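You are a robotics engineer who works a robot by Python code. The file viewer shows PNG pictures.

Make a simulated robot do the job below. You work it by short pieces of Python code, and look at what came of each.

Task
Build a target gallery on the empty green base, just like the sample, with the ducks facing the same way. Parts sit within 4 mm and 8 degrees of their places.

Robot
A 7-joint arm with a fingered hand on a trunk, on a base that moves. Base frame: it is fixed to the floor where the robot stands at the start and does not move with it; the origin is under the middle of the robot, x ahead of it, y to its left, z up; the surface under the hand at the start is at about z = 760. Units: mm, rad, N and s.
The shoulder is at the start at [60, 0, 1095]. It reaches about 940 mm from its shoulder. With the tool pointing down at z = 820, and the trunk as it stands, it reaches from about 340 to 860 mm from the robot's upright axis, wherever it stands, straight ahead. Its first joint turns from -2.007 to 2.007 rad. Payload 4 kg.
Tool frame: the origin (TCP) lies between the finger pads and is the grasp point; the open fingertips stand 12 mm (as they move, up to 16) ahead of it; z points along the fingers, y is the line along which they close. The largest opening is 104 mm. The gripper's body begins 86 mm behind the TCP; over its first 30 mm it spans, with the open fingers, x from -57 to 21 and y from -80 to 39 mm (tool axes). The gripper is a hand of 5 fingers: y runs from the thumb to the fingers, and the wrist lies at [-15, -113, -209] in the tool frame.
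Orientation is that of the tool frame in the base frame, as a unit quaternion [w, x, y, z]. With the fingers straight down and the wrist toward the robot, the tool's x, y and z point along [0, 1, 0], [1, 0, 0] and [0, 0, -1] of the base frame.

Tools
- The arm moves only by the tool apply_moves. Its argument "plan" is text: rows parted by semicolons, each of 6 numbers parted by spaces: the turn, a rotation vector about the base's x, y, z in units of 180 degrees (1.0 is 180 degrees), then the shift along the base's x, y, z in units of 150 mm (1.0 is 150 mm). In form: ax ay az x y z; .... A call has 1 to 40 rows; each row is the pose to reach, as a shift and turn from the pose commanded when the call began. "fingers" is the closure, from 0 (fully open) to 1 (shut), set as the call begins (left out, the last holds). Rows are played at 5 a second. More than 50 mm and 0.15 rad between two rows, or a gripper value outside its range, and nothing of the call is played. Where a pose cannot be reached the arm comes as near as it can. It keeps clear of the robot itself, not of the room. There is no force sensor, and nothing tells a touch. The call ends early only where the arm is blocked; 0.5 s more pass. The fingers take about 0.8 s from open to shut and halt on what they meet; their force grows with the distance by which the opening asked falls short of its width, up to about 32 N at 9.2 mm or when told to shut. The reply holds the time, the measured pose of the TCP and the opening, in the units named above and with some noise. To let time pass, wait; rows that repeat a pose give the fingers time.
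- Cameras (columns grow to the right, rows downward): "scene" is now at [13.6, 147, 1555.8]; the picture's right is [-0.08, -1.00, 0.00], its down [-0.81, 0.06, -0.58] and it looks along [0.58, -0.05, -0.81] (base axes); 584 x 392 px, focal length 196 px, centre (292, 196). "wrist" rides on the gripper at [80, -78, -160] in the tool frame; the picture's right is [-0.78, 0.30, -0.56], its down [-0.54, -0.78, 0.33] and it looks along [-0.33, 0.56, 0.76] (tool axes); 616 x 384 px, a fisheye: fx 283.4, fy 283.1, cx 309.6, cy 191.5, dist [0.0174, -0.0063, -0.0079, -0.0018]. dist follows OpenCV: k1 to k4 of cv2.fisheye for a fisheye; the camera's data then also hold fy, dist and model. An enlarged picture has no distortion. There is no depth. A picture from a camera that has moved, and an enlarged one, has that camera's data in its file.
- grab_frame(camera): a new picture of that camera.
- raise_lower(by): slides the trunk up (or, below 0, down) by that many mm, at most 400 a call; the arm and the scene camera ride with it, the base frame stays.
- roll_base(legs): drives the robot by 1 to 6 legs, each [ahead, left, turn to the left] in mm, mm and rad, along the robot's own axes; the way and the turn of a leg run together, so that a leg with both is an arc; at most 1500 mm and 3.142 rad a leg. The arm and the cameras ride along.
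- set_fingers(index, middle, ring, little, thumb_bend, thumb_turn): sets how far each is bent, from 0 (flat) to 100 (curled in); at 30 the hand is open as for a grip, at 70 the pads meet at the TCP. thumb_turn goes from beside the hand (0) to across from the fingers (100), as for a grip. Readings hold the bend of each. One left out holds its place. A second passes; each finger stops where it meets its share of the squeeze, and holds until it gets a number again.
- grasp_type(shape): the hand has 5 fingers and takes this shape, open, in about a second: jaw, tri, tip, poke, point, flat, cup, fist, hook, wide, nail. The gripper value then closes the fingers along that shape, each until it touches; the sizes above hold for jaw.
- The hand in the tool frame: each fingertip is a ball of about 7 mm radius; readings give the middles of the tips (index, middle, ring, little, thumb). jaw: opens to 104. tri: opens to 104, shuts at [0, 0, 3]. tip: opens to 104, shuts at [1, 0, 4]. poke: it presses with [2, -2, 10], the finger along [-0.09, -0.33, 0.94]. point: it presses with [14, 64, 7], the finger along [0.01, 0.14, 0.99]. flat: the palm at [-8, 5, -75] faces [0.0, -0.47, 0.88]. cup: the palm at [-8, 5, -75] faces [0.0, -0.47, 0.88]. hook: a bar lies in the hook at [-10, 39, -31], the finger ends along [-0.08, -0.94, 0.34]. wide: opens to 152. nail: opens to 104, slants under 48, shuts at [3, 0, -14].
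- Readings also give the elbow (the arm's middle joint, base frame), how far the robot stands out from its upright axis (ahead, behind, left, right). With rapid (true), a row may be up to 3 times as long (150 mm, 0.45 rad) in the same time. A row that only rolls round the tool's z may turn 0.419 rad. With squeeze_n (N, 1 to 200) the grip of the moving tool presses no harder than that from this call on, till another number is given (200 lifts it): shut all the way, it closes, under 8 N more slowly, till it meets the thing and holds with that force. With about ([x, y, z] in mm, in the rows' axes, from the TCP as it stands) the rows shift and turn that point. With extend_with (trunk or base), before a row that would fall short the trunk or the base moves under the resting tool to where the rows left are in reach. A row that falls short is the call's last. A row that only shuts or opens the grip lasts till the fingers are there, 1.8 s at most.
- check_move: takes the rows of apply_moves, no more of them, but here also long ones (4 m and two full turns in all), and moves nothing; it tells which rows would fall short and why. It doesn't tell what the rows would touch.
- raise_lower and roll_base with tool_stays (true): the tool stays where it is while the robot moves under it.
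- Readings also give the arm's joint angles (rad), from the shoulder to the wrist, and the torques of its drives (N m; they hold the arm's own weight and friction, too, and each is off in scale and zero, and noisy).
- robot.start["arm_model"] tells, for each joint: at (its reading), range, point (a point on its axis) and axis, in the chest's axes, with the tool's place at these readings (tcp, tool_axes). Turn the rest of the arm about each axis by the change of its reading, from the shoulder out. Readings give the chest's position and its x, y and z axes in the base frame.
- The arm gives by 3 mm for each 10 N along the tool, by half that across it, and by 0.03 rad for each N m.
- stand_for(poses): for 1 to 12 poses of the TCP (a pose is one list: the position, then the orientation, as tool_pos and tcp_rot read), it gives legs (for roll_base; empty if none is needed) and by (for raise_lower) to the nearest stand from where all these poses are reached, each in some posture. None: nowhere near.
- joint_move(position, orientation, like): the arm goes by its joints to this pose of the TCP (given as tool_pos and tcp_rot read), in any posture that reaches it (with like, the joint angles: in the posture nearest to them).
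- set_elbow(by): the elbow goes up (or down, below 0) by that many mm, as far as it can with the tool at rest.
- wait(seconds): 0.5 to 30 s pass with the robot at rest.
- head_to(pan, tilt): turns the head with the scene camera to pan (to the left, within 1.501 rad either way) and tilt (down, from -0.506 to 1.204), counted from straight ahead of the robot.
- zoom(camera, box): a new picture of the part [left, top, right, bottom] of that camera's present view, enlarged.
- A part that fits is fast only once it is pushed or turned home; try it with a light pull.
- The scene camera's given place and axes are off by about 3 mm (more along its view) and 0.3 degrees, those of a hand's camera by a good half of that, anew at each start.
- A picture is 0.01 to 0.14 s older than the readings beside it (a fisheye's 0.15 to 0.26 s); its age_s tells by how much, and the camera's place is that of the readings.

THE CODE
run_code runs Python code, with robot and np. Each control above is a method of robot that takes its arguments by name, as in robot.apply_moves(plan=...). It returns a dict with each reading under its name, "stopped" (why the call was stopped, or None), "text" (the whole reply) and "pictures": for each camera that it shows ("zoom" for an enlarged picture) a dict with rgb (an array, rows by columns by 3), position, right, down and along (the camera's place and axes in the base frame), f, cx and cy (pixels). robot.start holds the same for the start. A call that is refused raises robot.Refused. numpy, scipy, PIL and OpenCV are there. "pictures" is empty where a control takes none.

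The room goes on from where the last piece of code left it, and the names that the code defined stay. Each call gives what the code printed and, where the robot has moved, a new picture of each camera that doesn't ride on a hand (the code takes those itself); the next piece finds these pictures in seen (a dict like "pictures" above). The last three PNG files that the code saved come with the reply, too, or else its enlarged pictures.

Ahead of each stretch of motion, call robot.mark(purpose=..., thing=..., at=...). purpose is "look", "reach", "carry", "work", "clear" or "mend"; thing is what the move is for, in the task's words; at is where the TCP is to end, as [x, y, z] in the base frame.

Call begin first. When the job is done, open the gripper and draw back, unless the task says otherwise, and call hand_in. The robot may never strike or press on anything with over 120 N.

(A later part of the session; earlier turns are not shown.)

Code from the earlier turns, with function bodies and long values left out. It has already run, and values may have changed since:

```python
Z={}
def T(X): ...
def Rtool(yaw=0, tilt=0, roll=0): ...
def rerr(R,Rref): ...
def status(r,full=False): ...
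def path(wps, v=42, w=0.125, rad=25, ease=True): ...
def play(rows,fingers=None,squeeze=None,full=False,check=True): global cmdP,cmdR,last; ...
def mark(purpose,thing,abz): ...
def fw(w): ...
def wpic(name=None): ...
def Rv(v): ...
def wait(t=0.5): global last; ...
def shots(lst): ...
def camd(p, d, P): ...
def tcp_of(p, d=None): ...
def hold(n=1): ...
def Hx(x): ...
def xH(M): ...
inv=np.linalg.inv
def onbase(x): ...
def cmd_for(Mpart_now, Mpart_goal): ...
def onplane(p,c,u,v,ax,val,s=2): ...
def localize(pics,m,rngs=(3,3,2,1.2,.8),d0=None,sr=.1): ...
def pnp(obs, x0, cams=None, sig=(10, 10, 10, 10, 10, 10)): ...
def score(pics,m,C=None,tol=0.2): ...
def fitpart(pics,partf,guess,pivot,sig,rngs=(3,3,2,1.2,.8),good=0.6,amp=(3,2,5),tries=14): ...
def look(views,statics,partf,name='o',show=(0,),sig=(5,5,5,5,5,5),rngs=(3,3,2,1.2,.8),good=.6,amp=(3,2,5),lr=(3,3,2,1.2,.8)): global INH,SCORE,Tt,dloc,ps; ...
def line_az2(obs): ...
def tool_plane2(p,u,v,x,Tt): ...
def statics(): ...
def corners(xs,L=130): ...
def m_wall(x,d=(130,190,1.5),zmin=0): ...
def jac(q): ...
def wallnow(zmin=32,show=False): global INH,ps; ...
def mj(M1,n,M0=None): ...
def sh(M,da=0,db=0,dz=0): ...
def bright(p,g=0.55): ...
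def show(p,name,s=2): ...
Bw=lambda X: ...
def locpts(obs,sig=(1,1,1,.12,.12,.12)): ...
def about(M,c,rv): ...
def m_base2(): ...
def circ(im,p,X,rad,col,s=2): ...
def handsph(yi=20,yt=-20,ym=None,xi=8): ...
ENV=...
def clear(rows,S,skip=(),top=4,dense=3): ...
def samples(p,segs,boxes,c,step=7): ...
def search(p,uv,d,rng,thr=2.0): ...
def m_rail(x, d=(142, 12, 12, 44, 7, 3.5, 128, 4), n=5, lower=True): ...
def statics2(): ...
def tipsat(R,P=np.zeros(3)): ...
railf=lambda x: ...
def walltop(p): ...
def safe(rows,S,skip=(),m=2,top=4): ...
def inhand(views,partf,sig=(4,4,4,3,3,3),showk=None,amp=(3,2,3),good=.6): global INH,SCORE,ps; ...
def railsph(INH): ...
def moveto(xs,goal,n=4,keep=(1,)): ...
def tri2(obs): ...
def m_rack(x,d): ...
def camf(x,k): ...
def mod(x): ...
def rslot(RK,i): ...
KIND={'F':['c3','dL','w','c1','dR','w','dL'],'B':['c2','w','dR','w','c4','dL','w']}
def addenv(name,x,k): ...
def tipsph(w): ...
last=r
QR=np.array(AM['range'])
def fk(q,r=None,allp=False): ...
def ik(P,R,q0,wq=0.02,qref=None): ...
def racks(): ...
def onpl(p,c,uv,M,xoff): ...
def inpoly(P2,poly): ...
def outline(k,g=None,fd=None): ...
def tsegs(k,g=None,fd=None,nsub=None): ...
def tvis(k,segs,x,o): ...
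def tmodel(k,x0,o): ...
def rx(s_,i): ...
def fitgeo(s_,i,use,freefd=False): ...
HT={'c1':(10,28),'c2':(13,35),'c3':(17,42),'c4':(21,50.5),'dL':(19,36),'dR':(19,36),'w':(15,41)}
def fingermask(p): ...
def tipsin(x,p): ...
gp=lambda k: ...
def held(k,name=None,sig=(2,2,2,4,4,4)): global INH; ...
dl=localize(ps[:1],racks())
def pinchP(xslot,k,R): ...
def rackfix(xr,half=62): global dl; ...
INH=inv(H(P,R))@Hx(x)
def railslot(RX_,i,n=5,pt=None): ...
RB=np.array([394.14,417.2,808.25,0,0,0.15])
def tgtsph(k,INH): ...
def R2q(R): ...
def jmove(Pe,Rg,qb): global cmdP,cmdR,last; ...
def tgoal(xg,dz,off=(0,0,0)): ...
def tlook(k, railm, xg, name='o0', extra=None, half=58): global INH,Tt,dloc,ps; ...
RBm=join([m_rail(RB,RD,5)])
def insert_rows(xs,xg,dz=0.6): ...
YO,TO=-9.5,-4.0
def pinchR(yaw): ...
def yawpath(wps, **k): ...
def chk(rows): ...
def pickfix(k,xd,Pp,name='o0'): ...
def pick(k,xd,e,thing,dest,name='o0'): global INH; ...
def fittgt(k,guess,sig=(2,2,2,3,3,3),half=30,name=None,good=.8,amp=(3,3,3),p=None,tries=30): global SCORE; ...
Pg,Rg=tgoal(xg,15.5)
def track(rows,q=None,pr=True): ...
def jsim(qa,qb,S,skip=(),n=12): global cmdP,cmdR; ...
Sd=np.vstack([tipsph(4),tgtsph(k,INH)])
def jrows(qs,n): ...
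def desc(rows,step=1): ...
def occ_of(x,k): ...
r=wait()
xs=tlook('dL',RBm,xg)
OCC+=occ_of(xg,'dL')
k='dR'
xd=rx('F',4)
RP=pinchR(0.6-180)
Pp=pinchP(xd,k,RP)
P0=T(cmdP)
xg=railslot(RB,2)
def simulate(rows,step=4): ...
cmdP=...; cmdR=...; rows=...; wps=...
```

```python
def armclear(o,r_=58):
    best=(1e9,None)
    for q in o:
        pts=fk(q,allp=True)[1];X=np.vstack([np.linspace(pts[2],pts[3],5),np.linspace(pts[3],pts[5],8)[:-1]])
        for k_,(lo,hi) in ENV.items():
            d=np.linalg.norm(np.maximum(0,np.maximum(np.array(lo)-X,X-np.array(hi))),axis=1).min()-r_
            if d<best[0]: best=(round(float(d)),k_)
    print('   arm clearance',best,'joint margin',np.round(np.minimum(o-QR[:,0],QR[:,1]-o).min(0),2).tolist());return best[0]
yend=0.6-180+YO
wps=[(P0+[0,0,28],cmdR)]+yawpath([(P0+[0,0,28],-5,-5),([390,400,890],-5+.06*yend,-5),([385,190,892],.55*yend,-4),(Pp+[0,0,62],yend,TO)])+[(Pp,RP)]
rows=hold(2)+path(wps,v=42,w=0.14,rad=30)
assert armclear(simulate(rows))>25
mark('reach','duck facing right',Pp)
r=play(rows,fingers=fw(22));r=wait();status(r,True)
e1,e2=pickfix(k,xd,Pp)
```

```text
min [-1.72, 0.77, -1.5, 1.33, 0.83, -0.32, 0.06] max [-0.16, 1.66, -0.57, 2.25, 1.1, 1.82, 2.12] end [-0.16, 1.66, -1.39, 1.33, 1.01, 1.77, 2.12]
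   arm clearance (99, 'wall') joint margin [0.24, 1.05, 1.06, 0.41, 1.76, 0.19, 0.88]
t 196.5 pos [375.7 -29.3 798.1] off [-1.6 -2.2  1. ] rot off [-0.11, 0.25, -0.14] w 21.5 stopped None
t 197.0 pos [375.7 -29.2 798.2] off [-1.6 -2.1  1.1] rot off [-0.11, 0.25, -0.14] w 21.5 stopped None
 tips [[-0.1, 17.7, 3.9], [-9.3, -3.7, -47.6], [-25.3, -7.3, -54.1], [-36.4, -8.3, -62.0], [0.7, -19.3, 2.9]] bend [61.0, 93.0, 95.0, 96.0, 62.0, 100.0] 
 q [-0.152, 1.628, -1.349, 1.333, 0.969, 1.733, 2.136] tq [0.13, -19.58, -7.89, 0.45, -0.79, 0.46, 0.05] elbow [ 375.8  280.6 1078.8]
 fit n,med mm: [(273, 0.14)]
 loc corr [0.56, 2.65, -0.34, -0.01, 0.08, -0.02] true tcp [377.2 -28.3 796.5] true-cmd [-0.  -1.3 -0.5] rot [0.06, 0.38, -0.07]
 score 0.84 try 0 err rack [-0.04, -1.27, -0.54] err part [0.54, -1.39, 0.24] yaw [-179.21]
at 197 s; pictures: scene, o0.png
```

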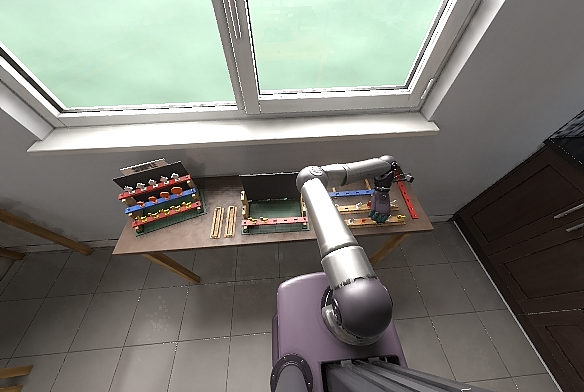

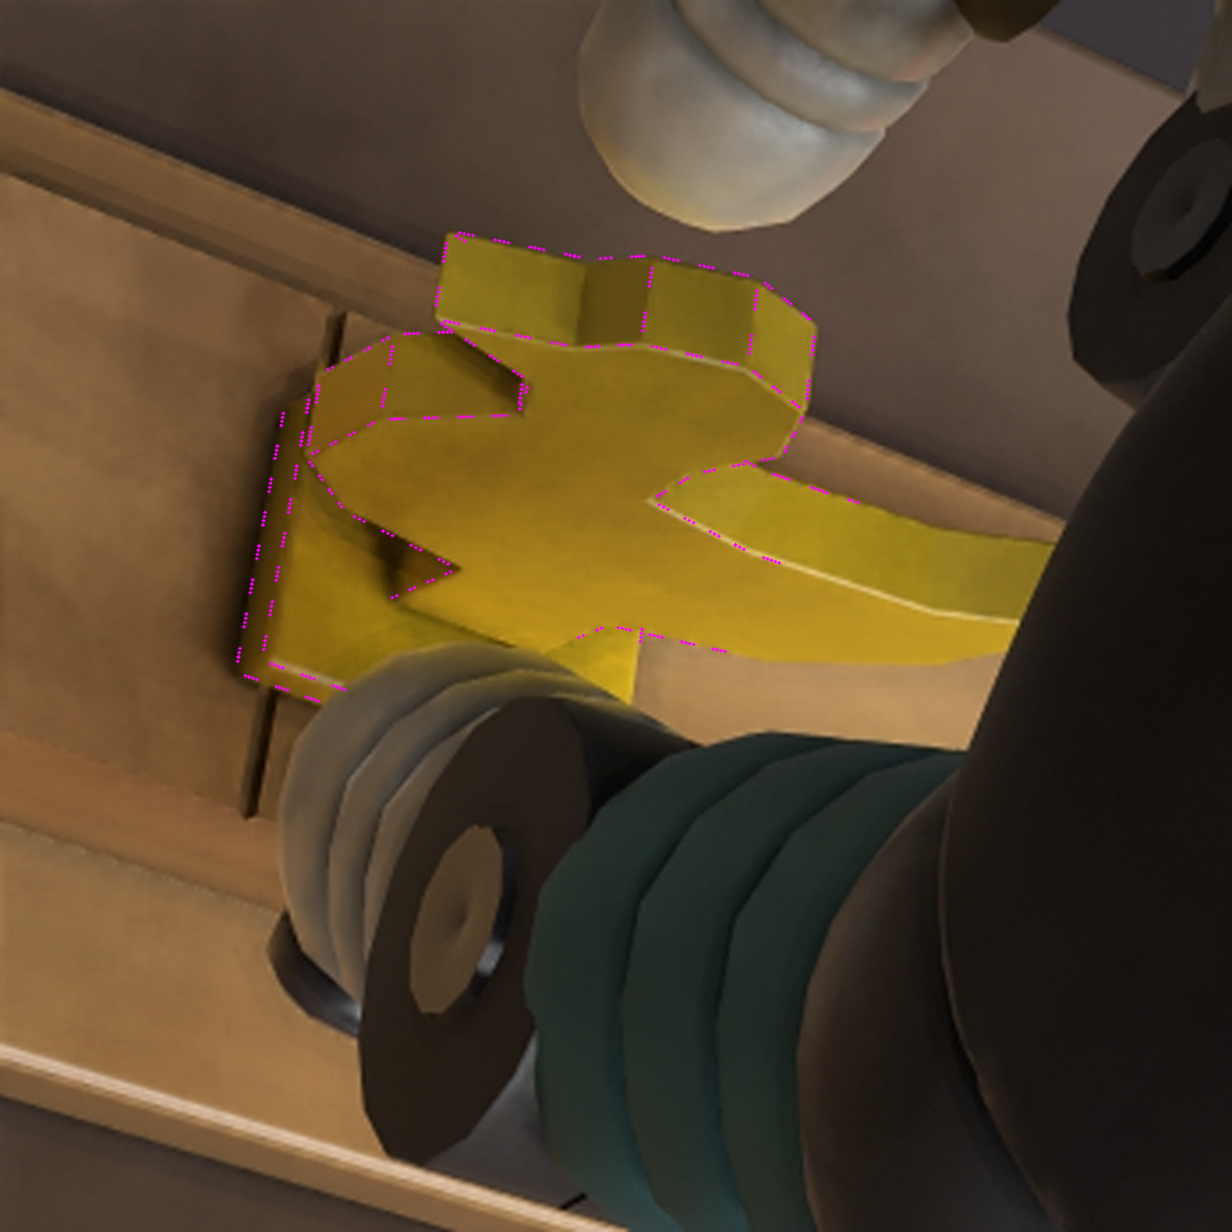

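```python
x,s=pick(k,xd,(e1+e2)/2,'duck to the middle slot of the bottom rail',xg[:3]+[0,0,18],name='o1')
assert s>.6
del ENV['F4']
P0=T(cmdP);Pg,Rg=tgoal(xg,15.0);print(Pg,rerr(Rg,Rtool(0,0,0)))
wps=[(P0+[0,0,42],cmdR)]+yawpath([(P0+[0,0,42],yend,TO),([385,190,895],.45*yend,-4),([390,365,885],-14,-5)])+[(Pg+[0,-8,32],Rg),(Pg,Rg)]
rows=path(wps,v=42,w=0.14,rad=30)
safe(rows,np.vstack([tipsph(4),tgtsph(k,INH)]),top=5);assert armclear(simulate(rows))>25
r=play(rows);r=wait();status(r,True)
xs=tlook('dL',RBm,xg);print(last['fingertips'])
```

```text
t 198.4 pos [375.3 -29.3 799.1] off [-1.8 -3.6  1.9] rot off [-0.11, 0.25, -0.14] w 0.0 stopped None
 score 0.46 try 8 pinched [376.62, -27.73, 778.31, -1.29, 1.0, -177.24] [[7.8, 1.4, 17.2], [-6.6, 2.2, 17.3]]
t 200.1 pos [376.5 -27.4 817.9] off [-0.5 -1.7  0.7] rot off [-0.11, 0.25, -0.14] w 0.0 stopped None
 score 0.82 try 9 held [374.89, -25.53, 799.48, 7.66, 1.24, -179.05] chg [-0.34, -0.24, 1.65, 8.98, 0.24, -1.75] tips [[5.4, 0.5, 15.7], [-8.6, 2.3, 15.2]]
 score 0.82 [1.0, 6.9, 4.3] [0.4, -7.1, 2.6]
[391.9 417.9 842.1] [ 0.8 -9.  -9.7]
 clearance [('railB', (2.9, 26.7, [-1, -1, 23])), ('D1', (6.1, 26.7, [11, 1, -2])), ('rackF', (13.3, 0.0, [-1, -1, 23])), ('F5', (22.5, 0.0, [11, 1, -2])), ('F2', (24.1, 6.7, [-1, -1, 23]))]
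   min [-1.57, 0.69, -1.44, 1.37, 0.75, -0.31, 0.25] max [-0.18, 1.57, -0.69, 2.33, 0.92, 1.78, 2.11] end [-1.37, 0.83, -0.69, 2.26, 0.77, -0.31, 0.36]
   arm clearance (108, 'wall') joint margin [0.39, 1.0, 1.13, 0.33, 1.94, 0.23, 0.89]
t 206.3 pos [392.9 414.9 843.4] off [ 0.9 -3.   1.3] rot off [-0.09, 0.11, -0.43] w 0.0 stopped None
t 206.8 pos [392.8 414.8 843.4] off [ 0.8 -3.   1.3] rot off [-0.09, 0.11, -0.43] w 0.0 stopped None
 tips [[1.0, 6.9, 4.3], [-7.8, -1.9, -59.2], [-24.8, -4.1, -65.2], [-36.6, -6.2, -72.0], [0.4, -7.1, 2.6]] bend [69.0, 100.0, 100.0, 100.0, 70.0, 100.0] 
 q [-1.445, 0.867, -0.794, 2.265, 0.576, -0.244, 0.585] tq [0.02, -13.26, -4.82, -1.68, 0.15, -0.86, 0.01] elbow [  62.4  491.6 1323.3]
 score 0.92 try 0 held [395.1, 415.51, 825.81, 0.17, -0.27, -2.52] chg [-0.7, 1.06, 0.89, 0.35, -0.41, -2.33] tips [[6.2, -0.2, 14.8], [-7.9, 1.0, 14.3]]
 fit n,med mm: [(216, 0.02)]
 loc corr [-1.05, 1.12, -1.29, -0.03, -0.04, 0.12] true tcp [392.6 416.3 842.5] true-cmd [ 0.6 -1.6  0.4] rot [-0.21, 0.1, -0.22]
 depth fix 0.4 rel to slot [0.06, -0.73, 16.0, 0.14, -0.31, -2.55] tab tip [0.11, -0.71, 8.0]
[[1.0, 6.9, 4.3], [-7.8, -1.9, -59.2], [-24.8, -4.1, -65.2], [-36.6, -6.2, -72.0], [0.4, -7.1, 2.6]]
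at 207 s; pictures: scene, o1.png, o0.png
```

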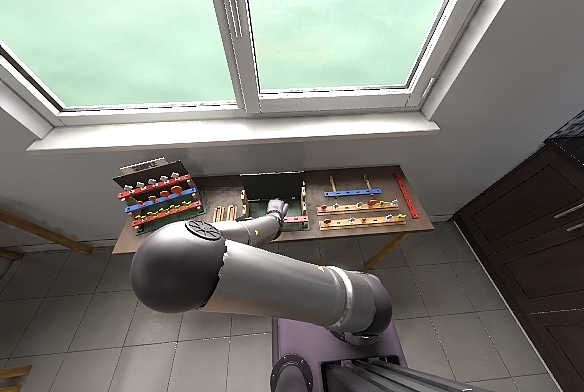

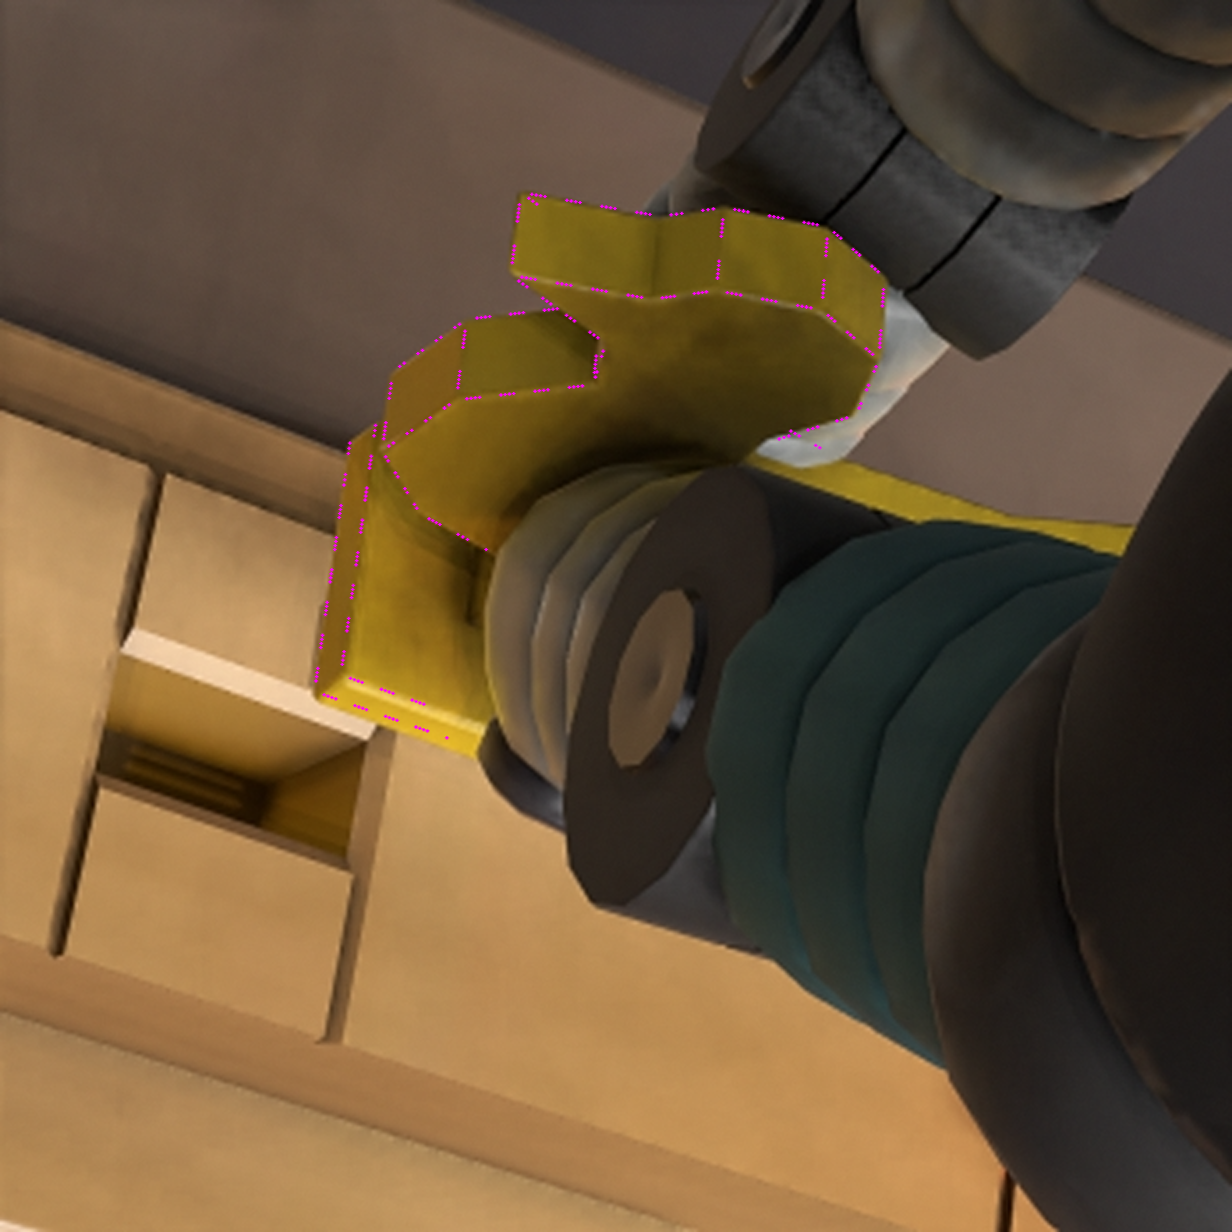

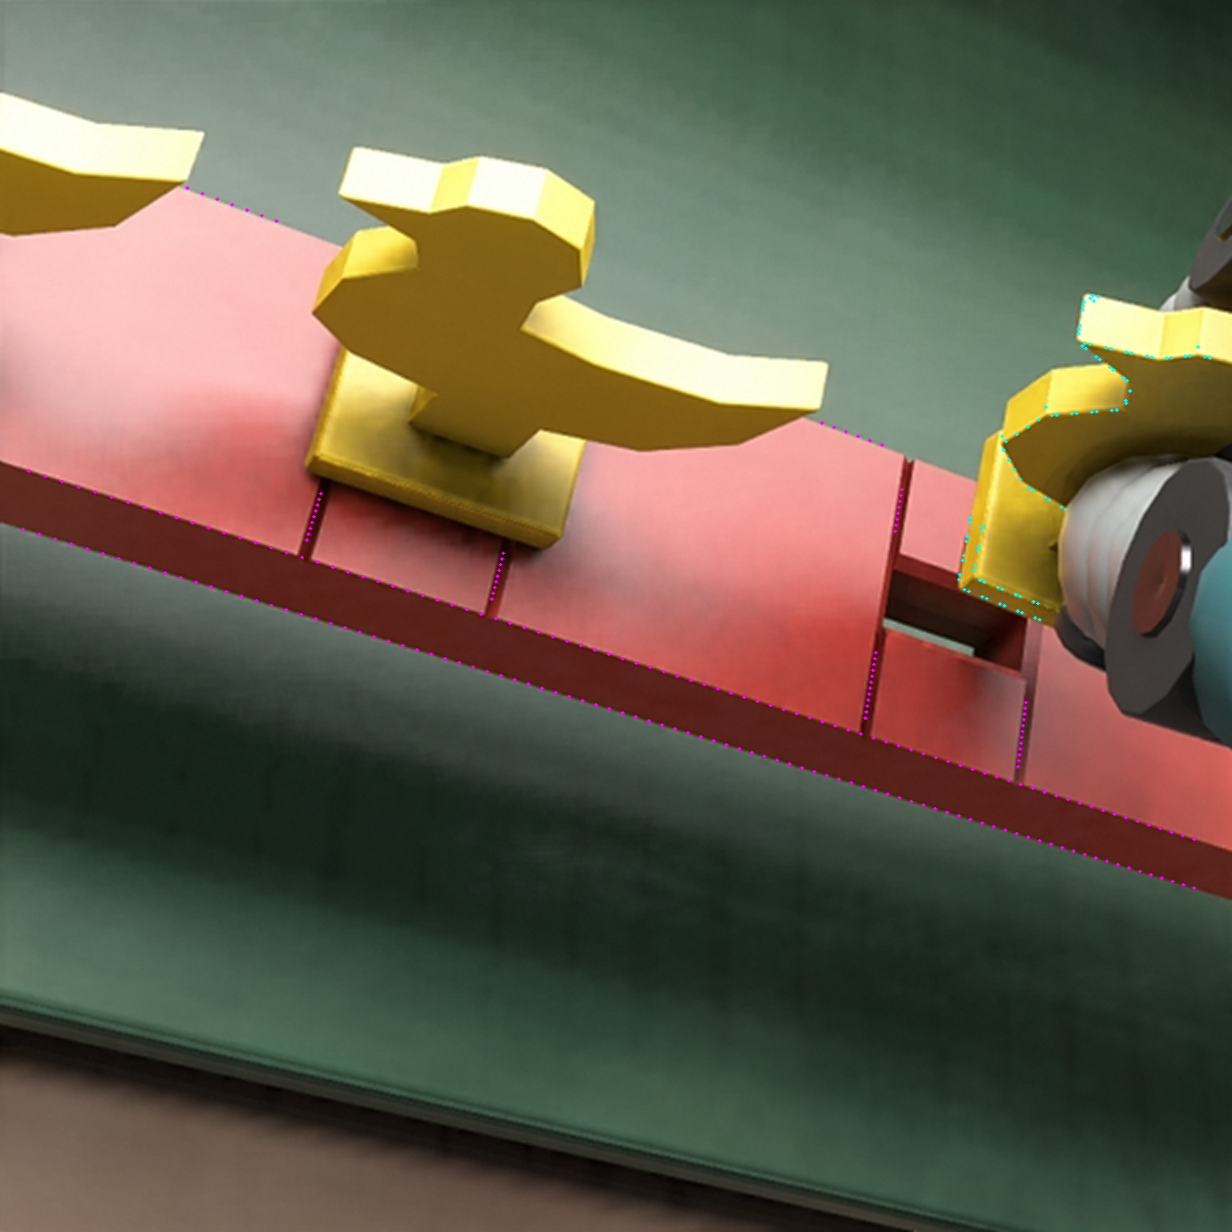

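```python
def seat(k,railm,xg,xs,name='o1'):
    r=play(insert_rows(xs,xg,0.2));r=wait()
    xs=tlook(k,railm,xg,name);rel=xH(inv(Hx(xg))@Hx(xs))
    ok=rel[2]<3.2 and abs(rel[0])<1.8 and abs(rel[1])<1.8 and np.abs(rel[3:5]).max()<6 and abs(rel[5])<7 and SCORE>.6
    print(' seated' if ok else ' NOT seated');return ok,xs
def fetch(s_,i,thing,via,skip=(),up=28,op=22,ztop=62):
    global k,xd,RP,Pp,e1,e2
    k=KIND[s_][i];xd=rx(s_,i);RP=pinchR(0.6);Pp=pinchP(xd,k,RP);P0=T(cmdP)
    wps=[(P0+[0,0,up],cmdR)]+[(np.array(v,float),RP) for v in via]+[(Pp+[0,0,ztop],RP),(Pp,RP)]
    rows=hold(2)+path(wps,v=44,w=0.14,rad=30)
    safe(rows,tipsph(op),skip=(s_+str(i),)+tuple(skip),top=4);assert armclear(simulate(rows))>25
    mark('reach',thing,Pp)
    r=play(rows,fingers=fw(op));r=wait();status(r)
    e1,e2=pickfix(k,xd,Pp)
ok,xs=seat('dL',RBm,xg,xs);assert ok
addenv('D2',xg,'dL');OCC+=occ_of(xg,'dL')
fetch('B',5,'duck',[[392,365,884],[400,230,880]],skip=('D2',))
```

```text
t 208.4 pos [392.3 416.8 829.1] off [ 0.4 -1.8  2.8] rot off [-0.21, -0.3, -0.42] w 0.0 stopped None
 score 0.95 try 0 held [393.24, 418.08, 812.5, -0.59, -0.5, 0.5] chg [-0.66, 0.4, 0.91, -0.68, -0.28, 0.37] tips [[6.3, 0.3, 14.3], [-7.7, 0.5, 14.3]]
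 fit n,med mm: [(174, 0.03)]
 loc corr [0.26, 0.47, -1.89, -0.04, -0.05, 0.1] true tcp [392.6 417.9 827.9] true-cmd [ 0.7 -0.6  1.6] rot [-0.16, -0.18, -0.14]
 depth fix 0.6 rel to slot [-0.37, 1.09, 1.9, -0.63, -0.55, 0.45] tab tip [-0.29, 1.0, -6.1]
 seated
 clearance [('railB', (7.2, 0.0, [0, -18, 3])), ('rackB', (7.3, 17.7, [0, -18, 3])), ('B6', (8.2, 17.7, [-27, 8, -32])), ('pinR2', (20.5, 6.3, [0, 18, 4]))]
   min [-1.41, 0.49, -0.82, 1.79, -1.3, -0.69, 0.45] max [0.45, 0.96, -0.43, 2.43, 0.52, -0.19, 1.0] end [0.45, 0.96, -0.43, 1.79, -1.15, -0.69, 0.87]
   arm clearance (170, 'F5') joint margin [0.55, 0.8, 1.74, 0.22, 1.56, 1.32, 2.0]
t 213.9 pos [458.6 -87.5 799.5] off [ 1.  -6.5  2.4] rot off [-0.14, -0.19, -0.05] w 23.2 stopped None
t 214.4 pos [457.  -86.  797.3] off [-0.6 -4.9  0.2] rot off [-0.23, -0.11, -0.06] w 23.2 stopped None
 fit n,med mm: [(264, 0.09)]
 loc corr [0.44, 1.19, 1.31, 0.01, -0.09, -0.04] true tcp [458.5 -84.9 799.2] true-cmd [ 0.8 -3.8  2.1] rot [-0.23, -0.32, -0.07]
 score 0.89 try 0 err rack [0.83, -3.8, 2.09] err part [1.49, -4.92, -0.46] yaw [0.94]
at 214 s; pictures: scene, o1.png, o0.png
```

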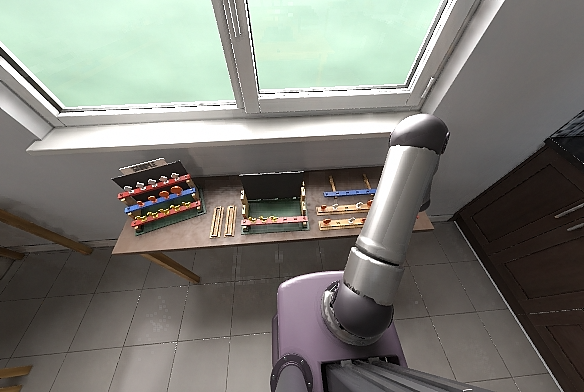

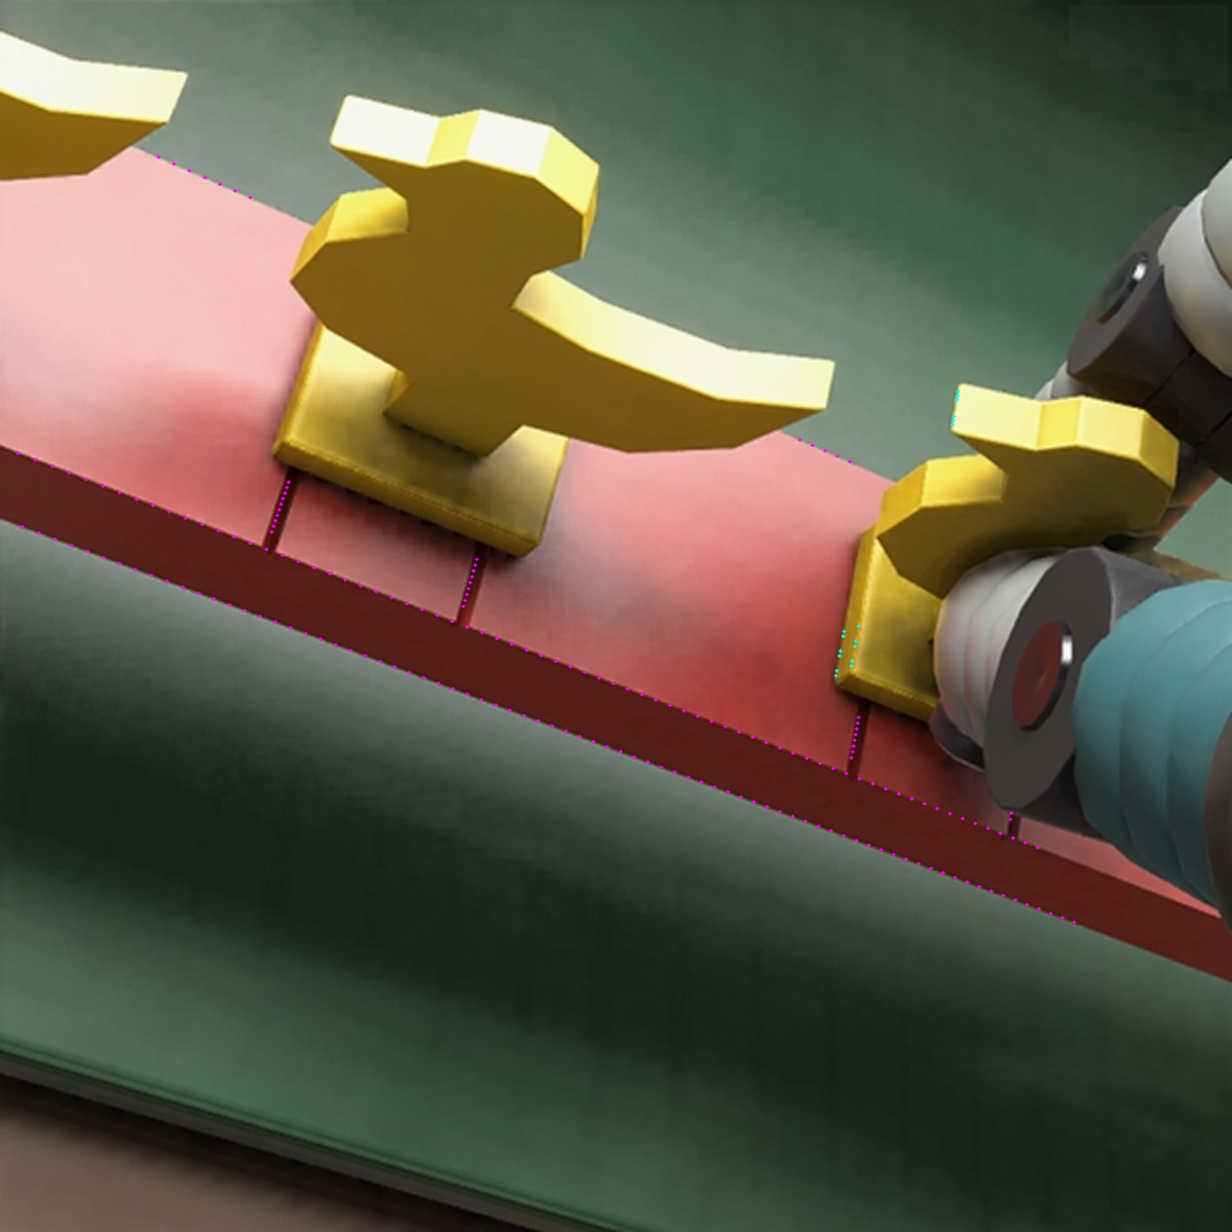

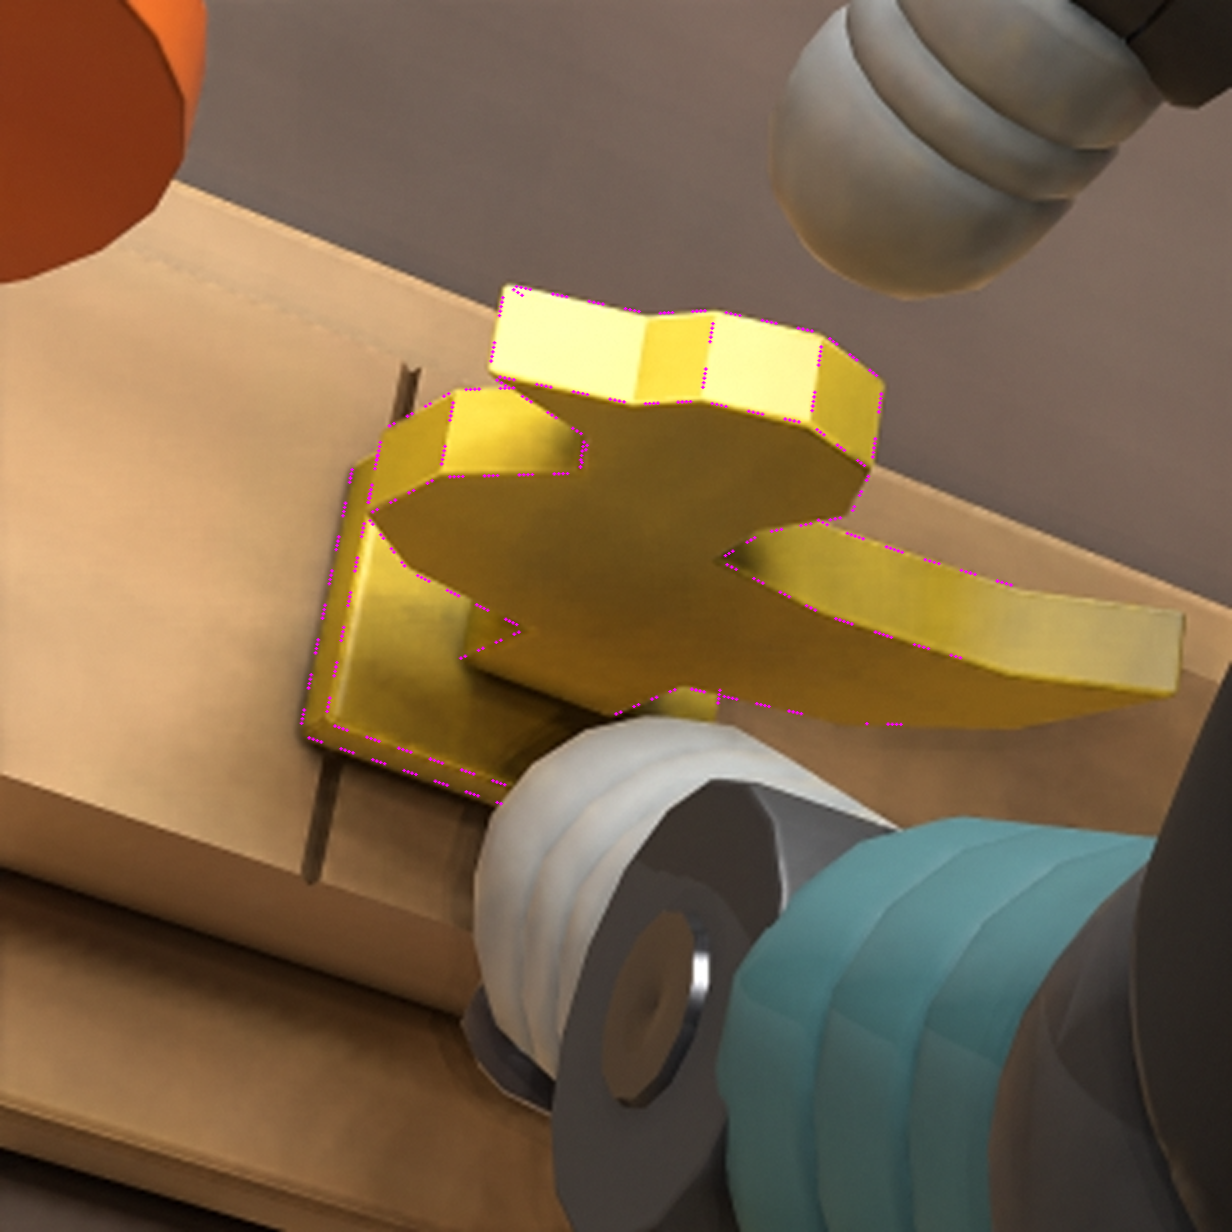

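```python
r=wait(1.0);status(r,True);print(r['robot x, y, heading'],r['chest position'],r['chest axes'])
e1,e2=pickfix(k,xd,Pp);W=wpic('wnow')
```

```text
t 215.4 pos [456.9 -86.1 797.4] off [-0.7 -5.   0.3] rot off [-0.23, -0.11, -0.06] w 23.2 stopped None
 tips [[0.3, 18.0, 5.0], [-8.0, -4.3, -47.8], [-24.8, -7.6, -54.9], [-36.0, -7.9, -62.7], [-0.1, -19.0, 3.5]] bend [61.0, 93.0, 95.0, 96.0, 61.0, 100.0] 
 q [0.468, 0.953, -0.422, 1.792, -1.159, -0.686, 0.86] tq [0.06, -18.69, -2.98, -3.86, 0.45, -0.56, 0.05] elbow [ 283.4   99.7 1298.2]
[47.5, 223.1, -0.333] [46.9, 220.4, 1094.4] [[0.9451, -0.3268, -0.0015], [0.3268, 0.9451, 0.0004], [0.0012, -0.0009, 1.0]]
 fit n,med mm: [(261, 0.13)]
 loc corr [0.85, 1.07, 0.11, 0.0, -0.11, -0.02] true tcp [458.8 -85.1 798. ] true-cmd [ 1.1 -4.   0.9] rot [-0.25, -0.33, -0.04]
 score 0.90 try 0 err rack [1.14, -3.98, 0.9] err part [1.43, -4.98, -0.48] yaw [0.96]
at 215 s; pictures: scene, o0.png, wnow.png
```

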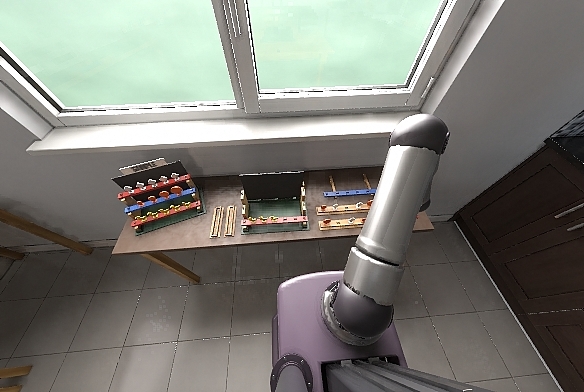

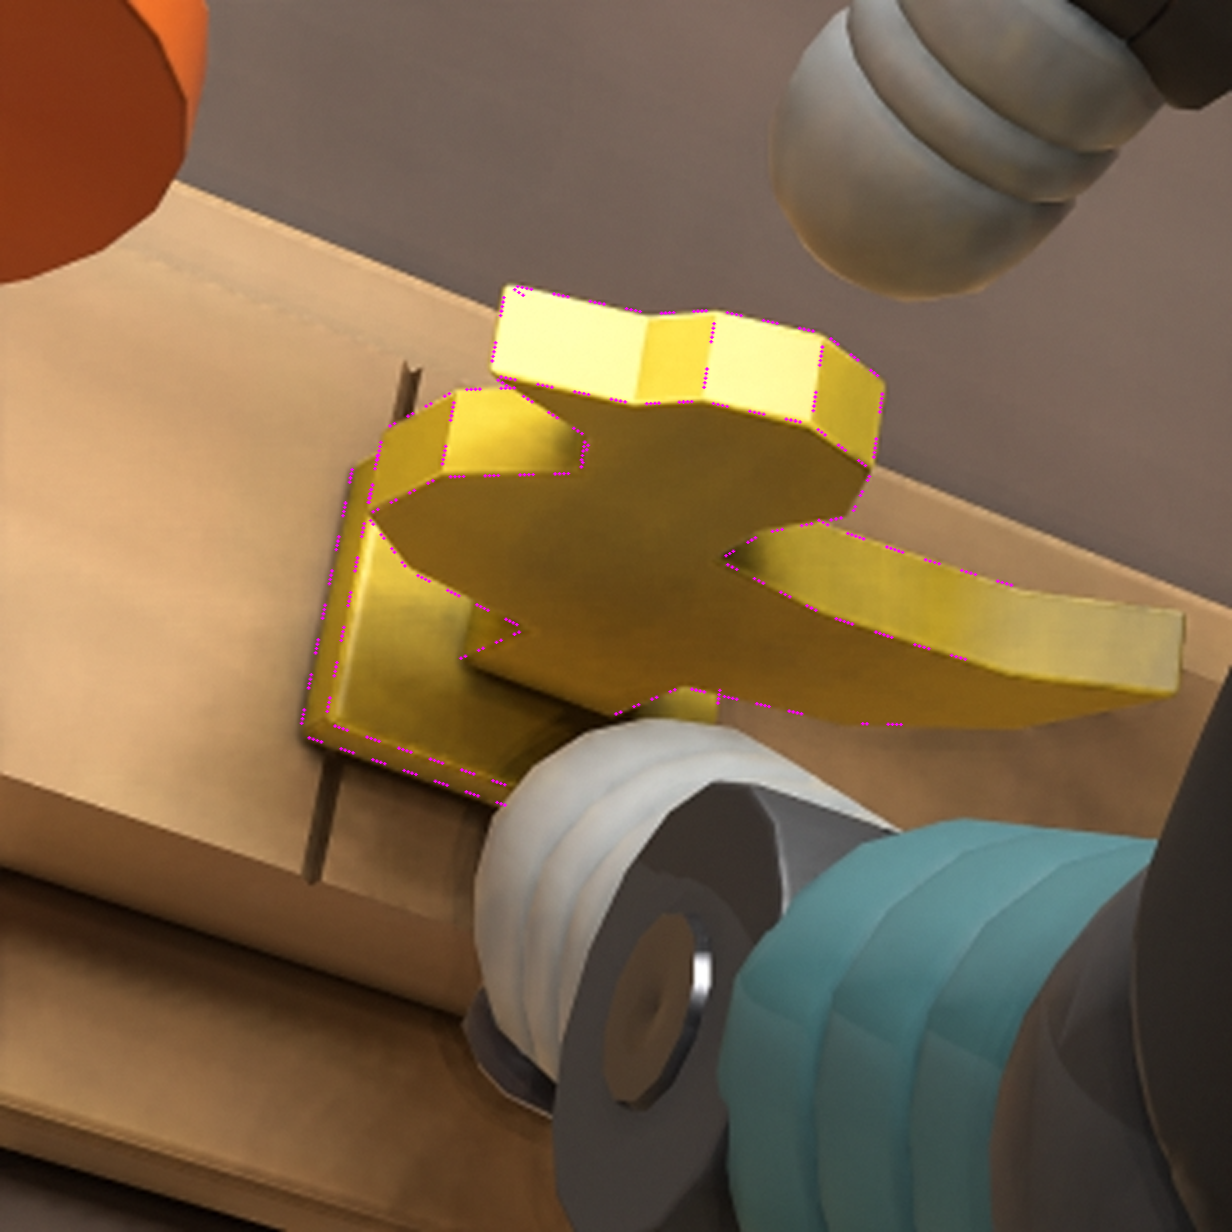

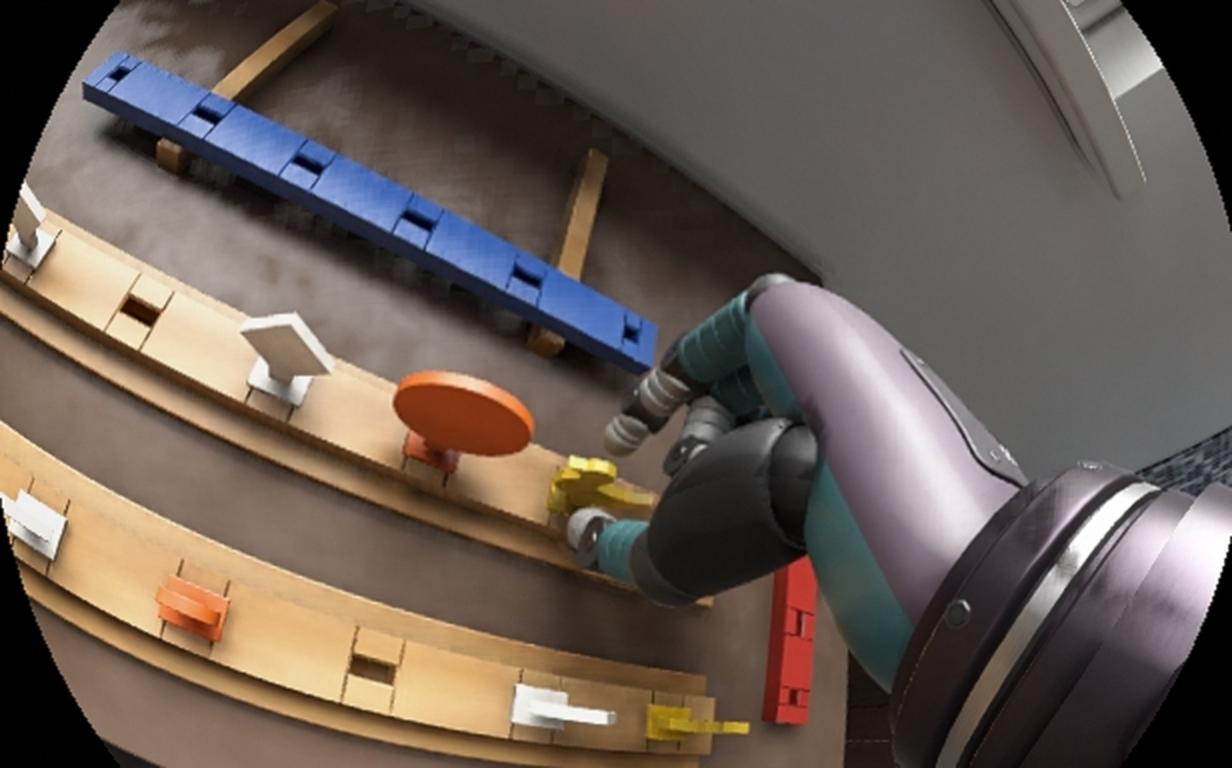

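```python
pb=shots([([534,-30,784],70),([534,100,784],60)]);P,R=tcp_of(pb[0]);Cb=[camd(q,dl,P) for q in pb]
show(pb[0],'o2')
Z['pb']=pb;Z['Cb']=Cb
xg=railslot(RB,3)
def carry(k,xg,via,railm,kk,up=45,skip=(),vfrom=(0,-8,32),m=2):
    P0=T(cmdP);Pg,Rg=tgoal(xg,14.5);print(' goal',Pg,rerr(Rg,Rtool(0,0,0)))
    wps=[(P0+[0,0,up],cmdR)]+[(np.array(v,float),Rg) for v in via]+[(Pg+vfrom,Rg),(Pg,Rg)]
    rows=path(wps,v=42,w=0.14,rad=30)
    safe(rows,np.vstack([tipsph(4),tgtsph(k,INH)]),top=4,skip=skip,m=m);assert armclear(simulate(rows))>25
    r=play(rows);r=wait();status(r)
    return tlook(kk,railm,xg)
x,s=pick(k,xd,(e1+e2)/2*[1,.7,1],'duck to the fourth slot of the bottom rail',xg[:3]+[0,0,18],name='o1')
assert s>.6
del ENV['B5']
xs=carry(k,xg,[[400,200,885],[390,325,880]],RBm,'dL',up=52)
```

```text
t 216.8 pos [456.8 -83.3 797.4] off [ 0.5 -5.4  0.5] rot off [-0.22, -0.11, -0.31] w 1.6 stopped None
 score 0.40 try 29 pinched [455.97, -82.46, 779.72, -0.96, 3.97, 2.92] [[6.5, 4.5, 15.6], [-6.5, 1.2, 15.2]]
t 219.2 pos [456.  -78.2 816.4] off [-0.4 -0.2 -0.5] rot off [-0.14, -0.19, 0.01] w 1.5 stopped None
 score 0.90 try 0 held [454.81, -79.92, 800.95, -2.42, 4.64, 2.06] chg [-0.06, -1.25, 2.65, -1.54, 0.69, -0.9] tips [[6.5, 5.5, 13.2], [-6.2, 2.3, 12.8]]
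 score 0.9 [6.0, 5.5, 4.0] [0.4, -6.3, 2.4]
 goal [393.7 372.7 838.8] [  2.2  -8.6 -11. ]
 clearance [('railB', (2.4, 14.7, [-2, -2, 20])), ('D2', (6.1, 14.7, [11, -1, -5])), ('B4', (11.1, 0.0, [11, -1, -5])), ('rackB', (15.8, 0.0, [-2, -2, 20]))]
   min [-1.09, 0.47, -0.57, 1.84, -1.34, -0.66, 0.22] max [0.45, 0.85, -0.43, 2.49, 0.67, -0.41, 1.02] end [-1.06, 0.72, -0.49, 2.34, 0.66, -0.47, 0.3]
   arm clearance (206, 'F5') joint margin [0.86, 0.78, 1.99, 0.16, 1.53, 1.35, 1.98]
t 223.3 pos [394.  371.1 839.6] off [ 0.3 -1.7  0.8] rot off [0.12, 0.13, -0.28] w 0.1 stopped None
t 223.8 pos [394.  371.2 839.6] off [ 0.3 -1.6  0.8] rot off [0.12, 0.13, -0.28] w 0.1 stopped None
 score 0.27 try 15 held [396.27, 369.04, 825.54, -1.96, -6.83, 6.71] chg [1.92, -3.4, 1.46, -1.98, -6.89, 6.8] tips [[-8.8, 11.3, 18.2], [5.7, -2.5, 17.6]]
 fit n,med mm: [(203, 0.02)]
 loc corr [-0.94, -0.63, -0.58, -0.06, -0.04, 0.14] true tcp [392.9 372.4 839.6] true-cmd [-0.8 -0.3  0.8] rot [-0.04, 0.02, -0.1]
 depth fix -1.0 rel to slot [0.66, -3.26, 17.52, -2.02, -6.87, 6.71] tab tip [1.63, -3.49, 9.58]
at 224 s; pictures: scene, o2.png, o1.png, o0.png
```

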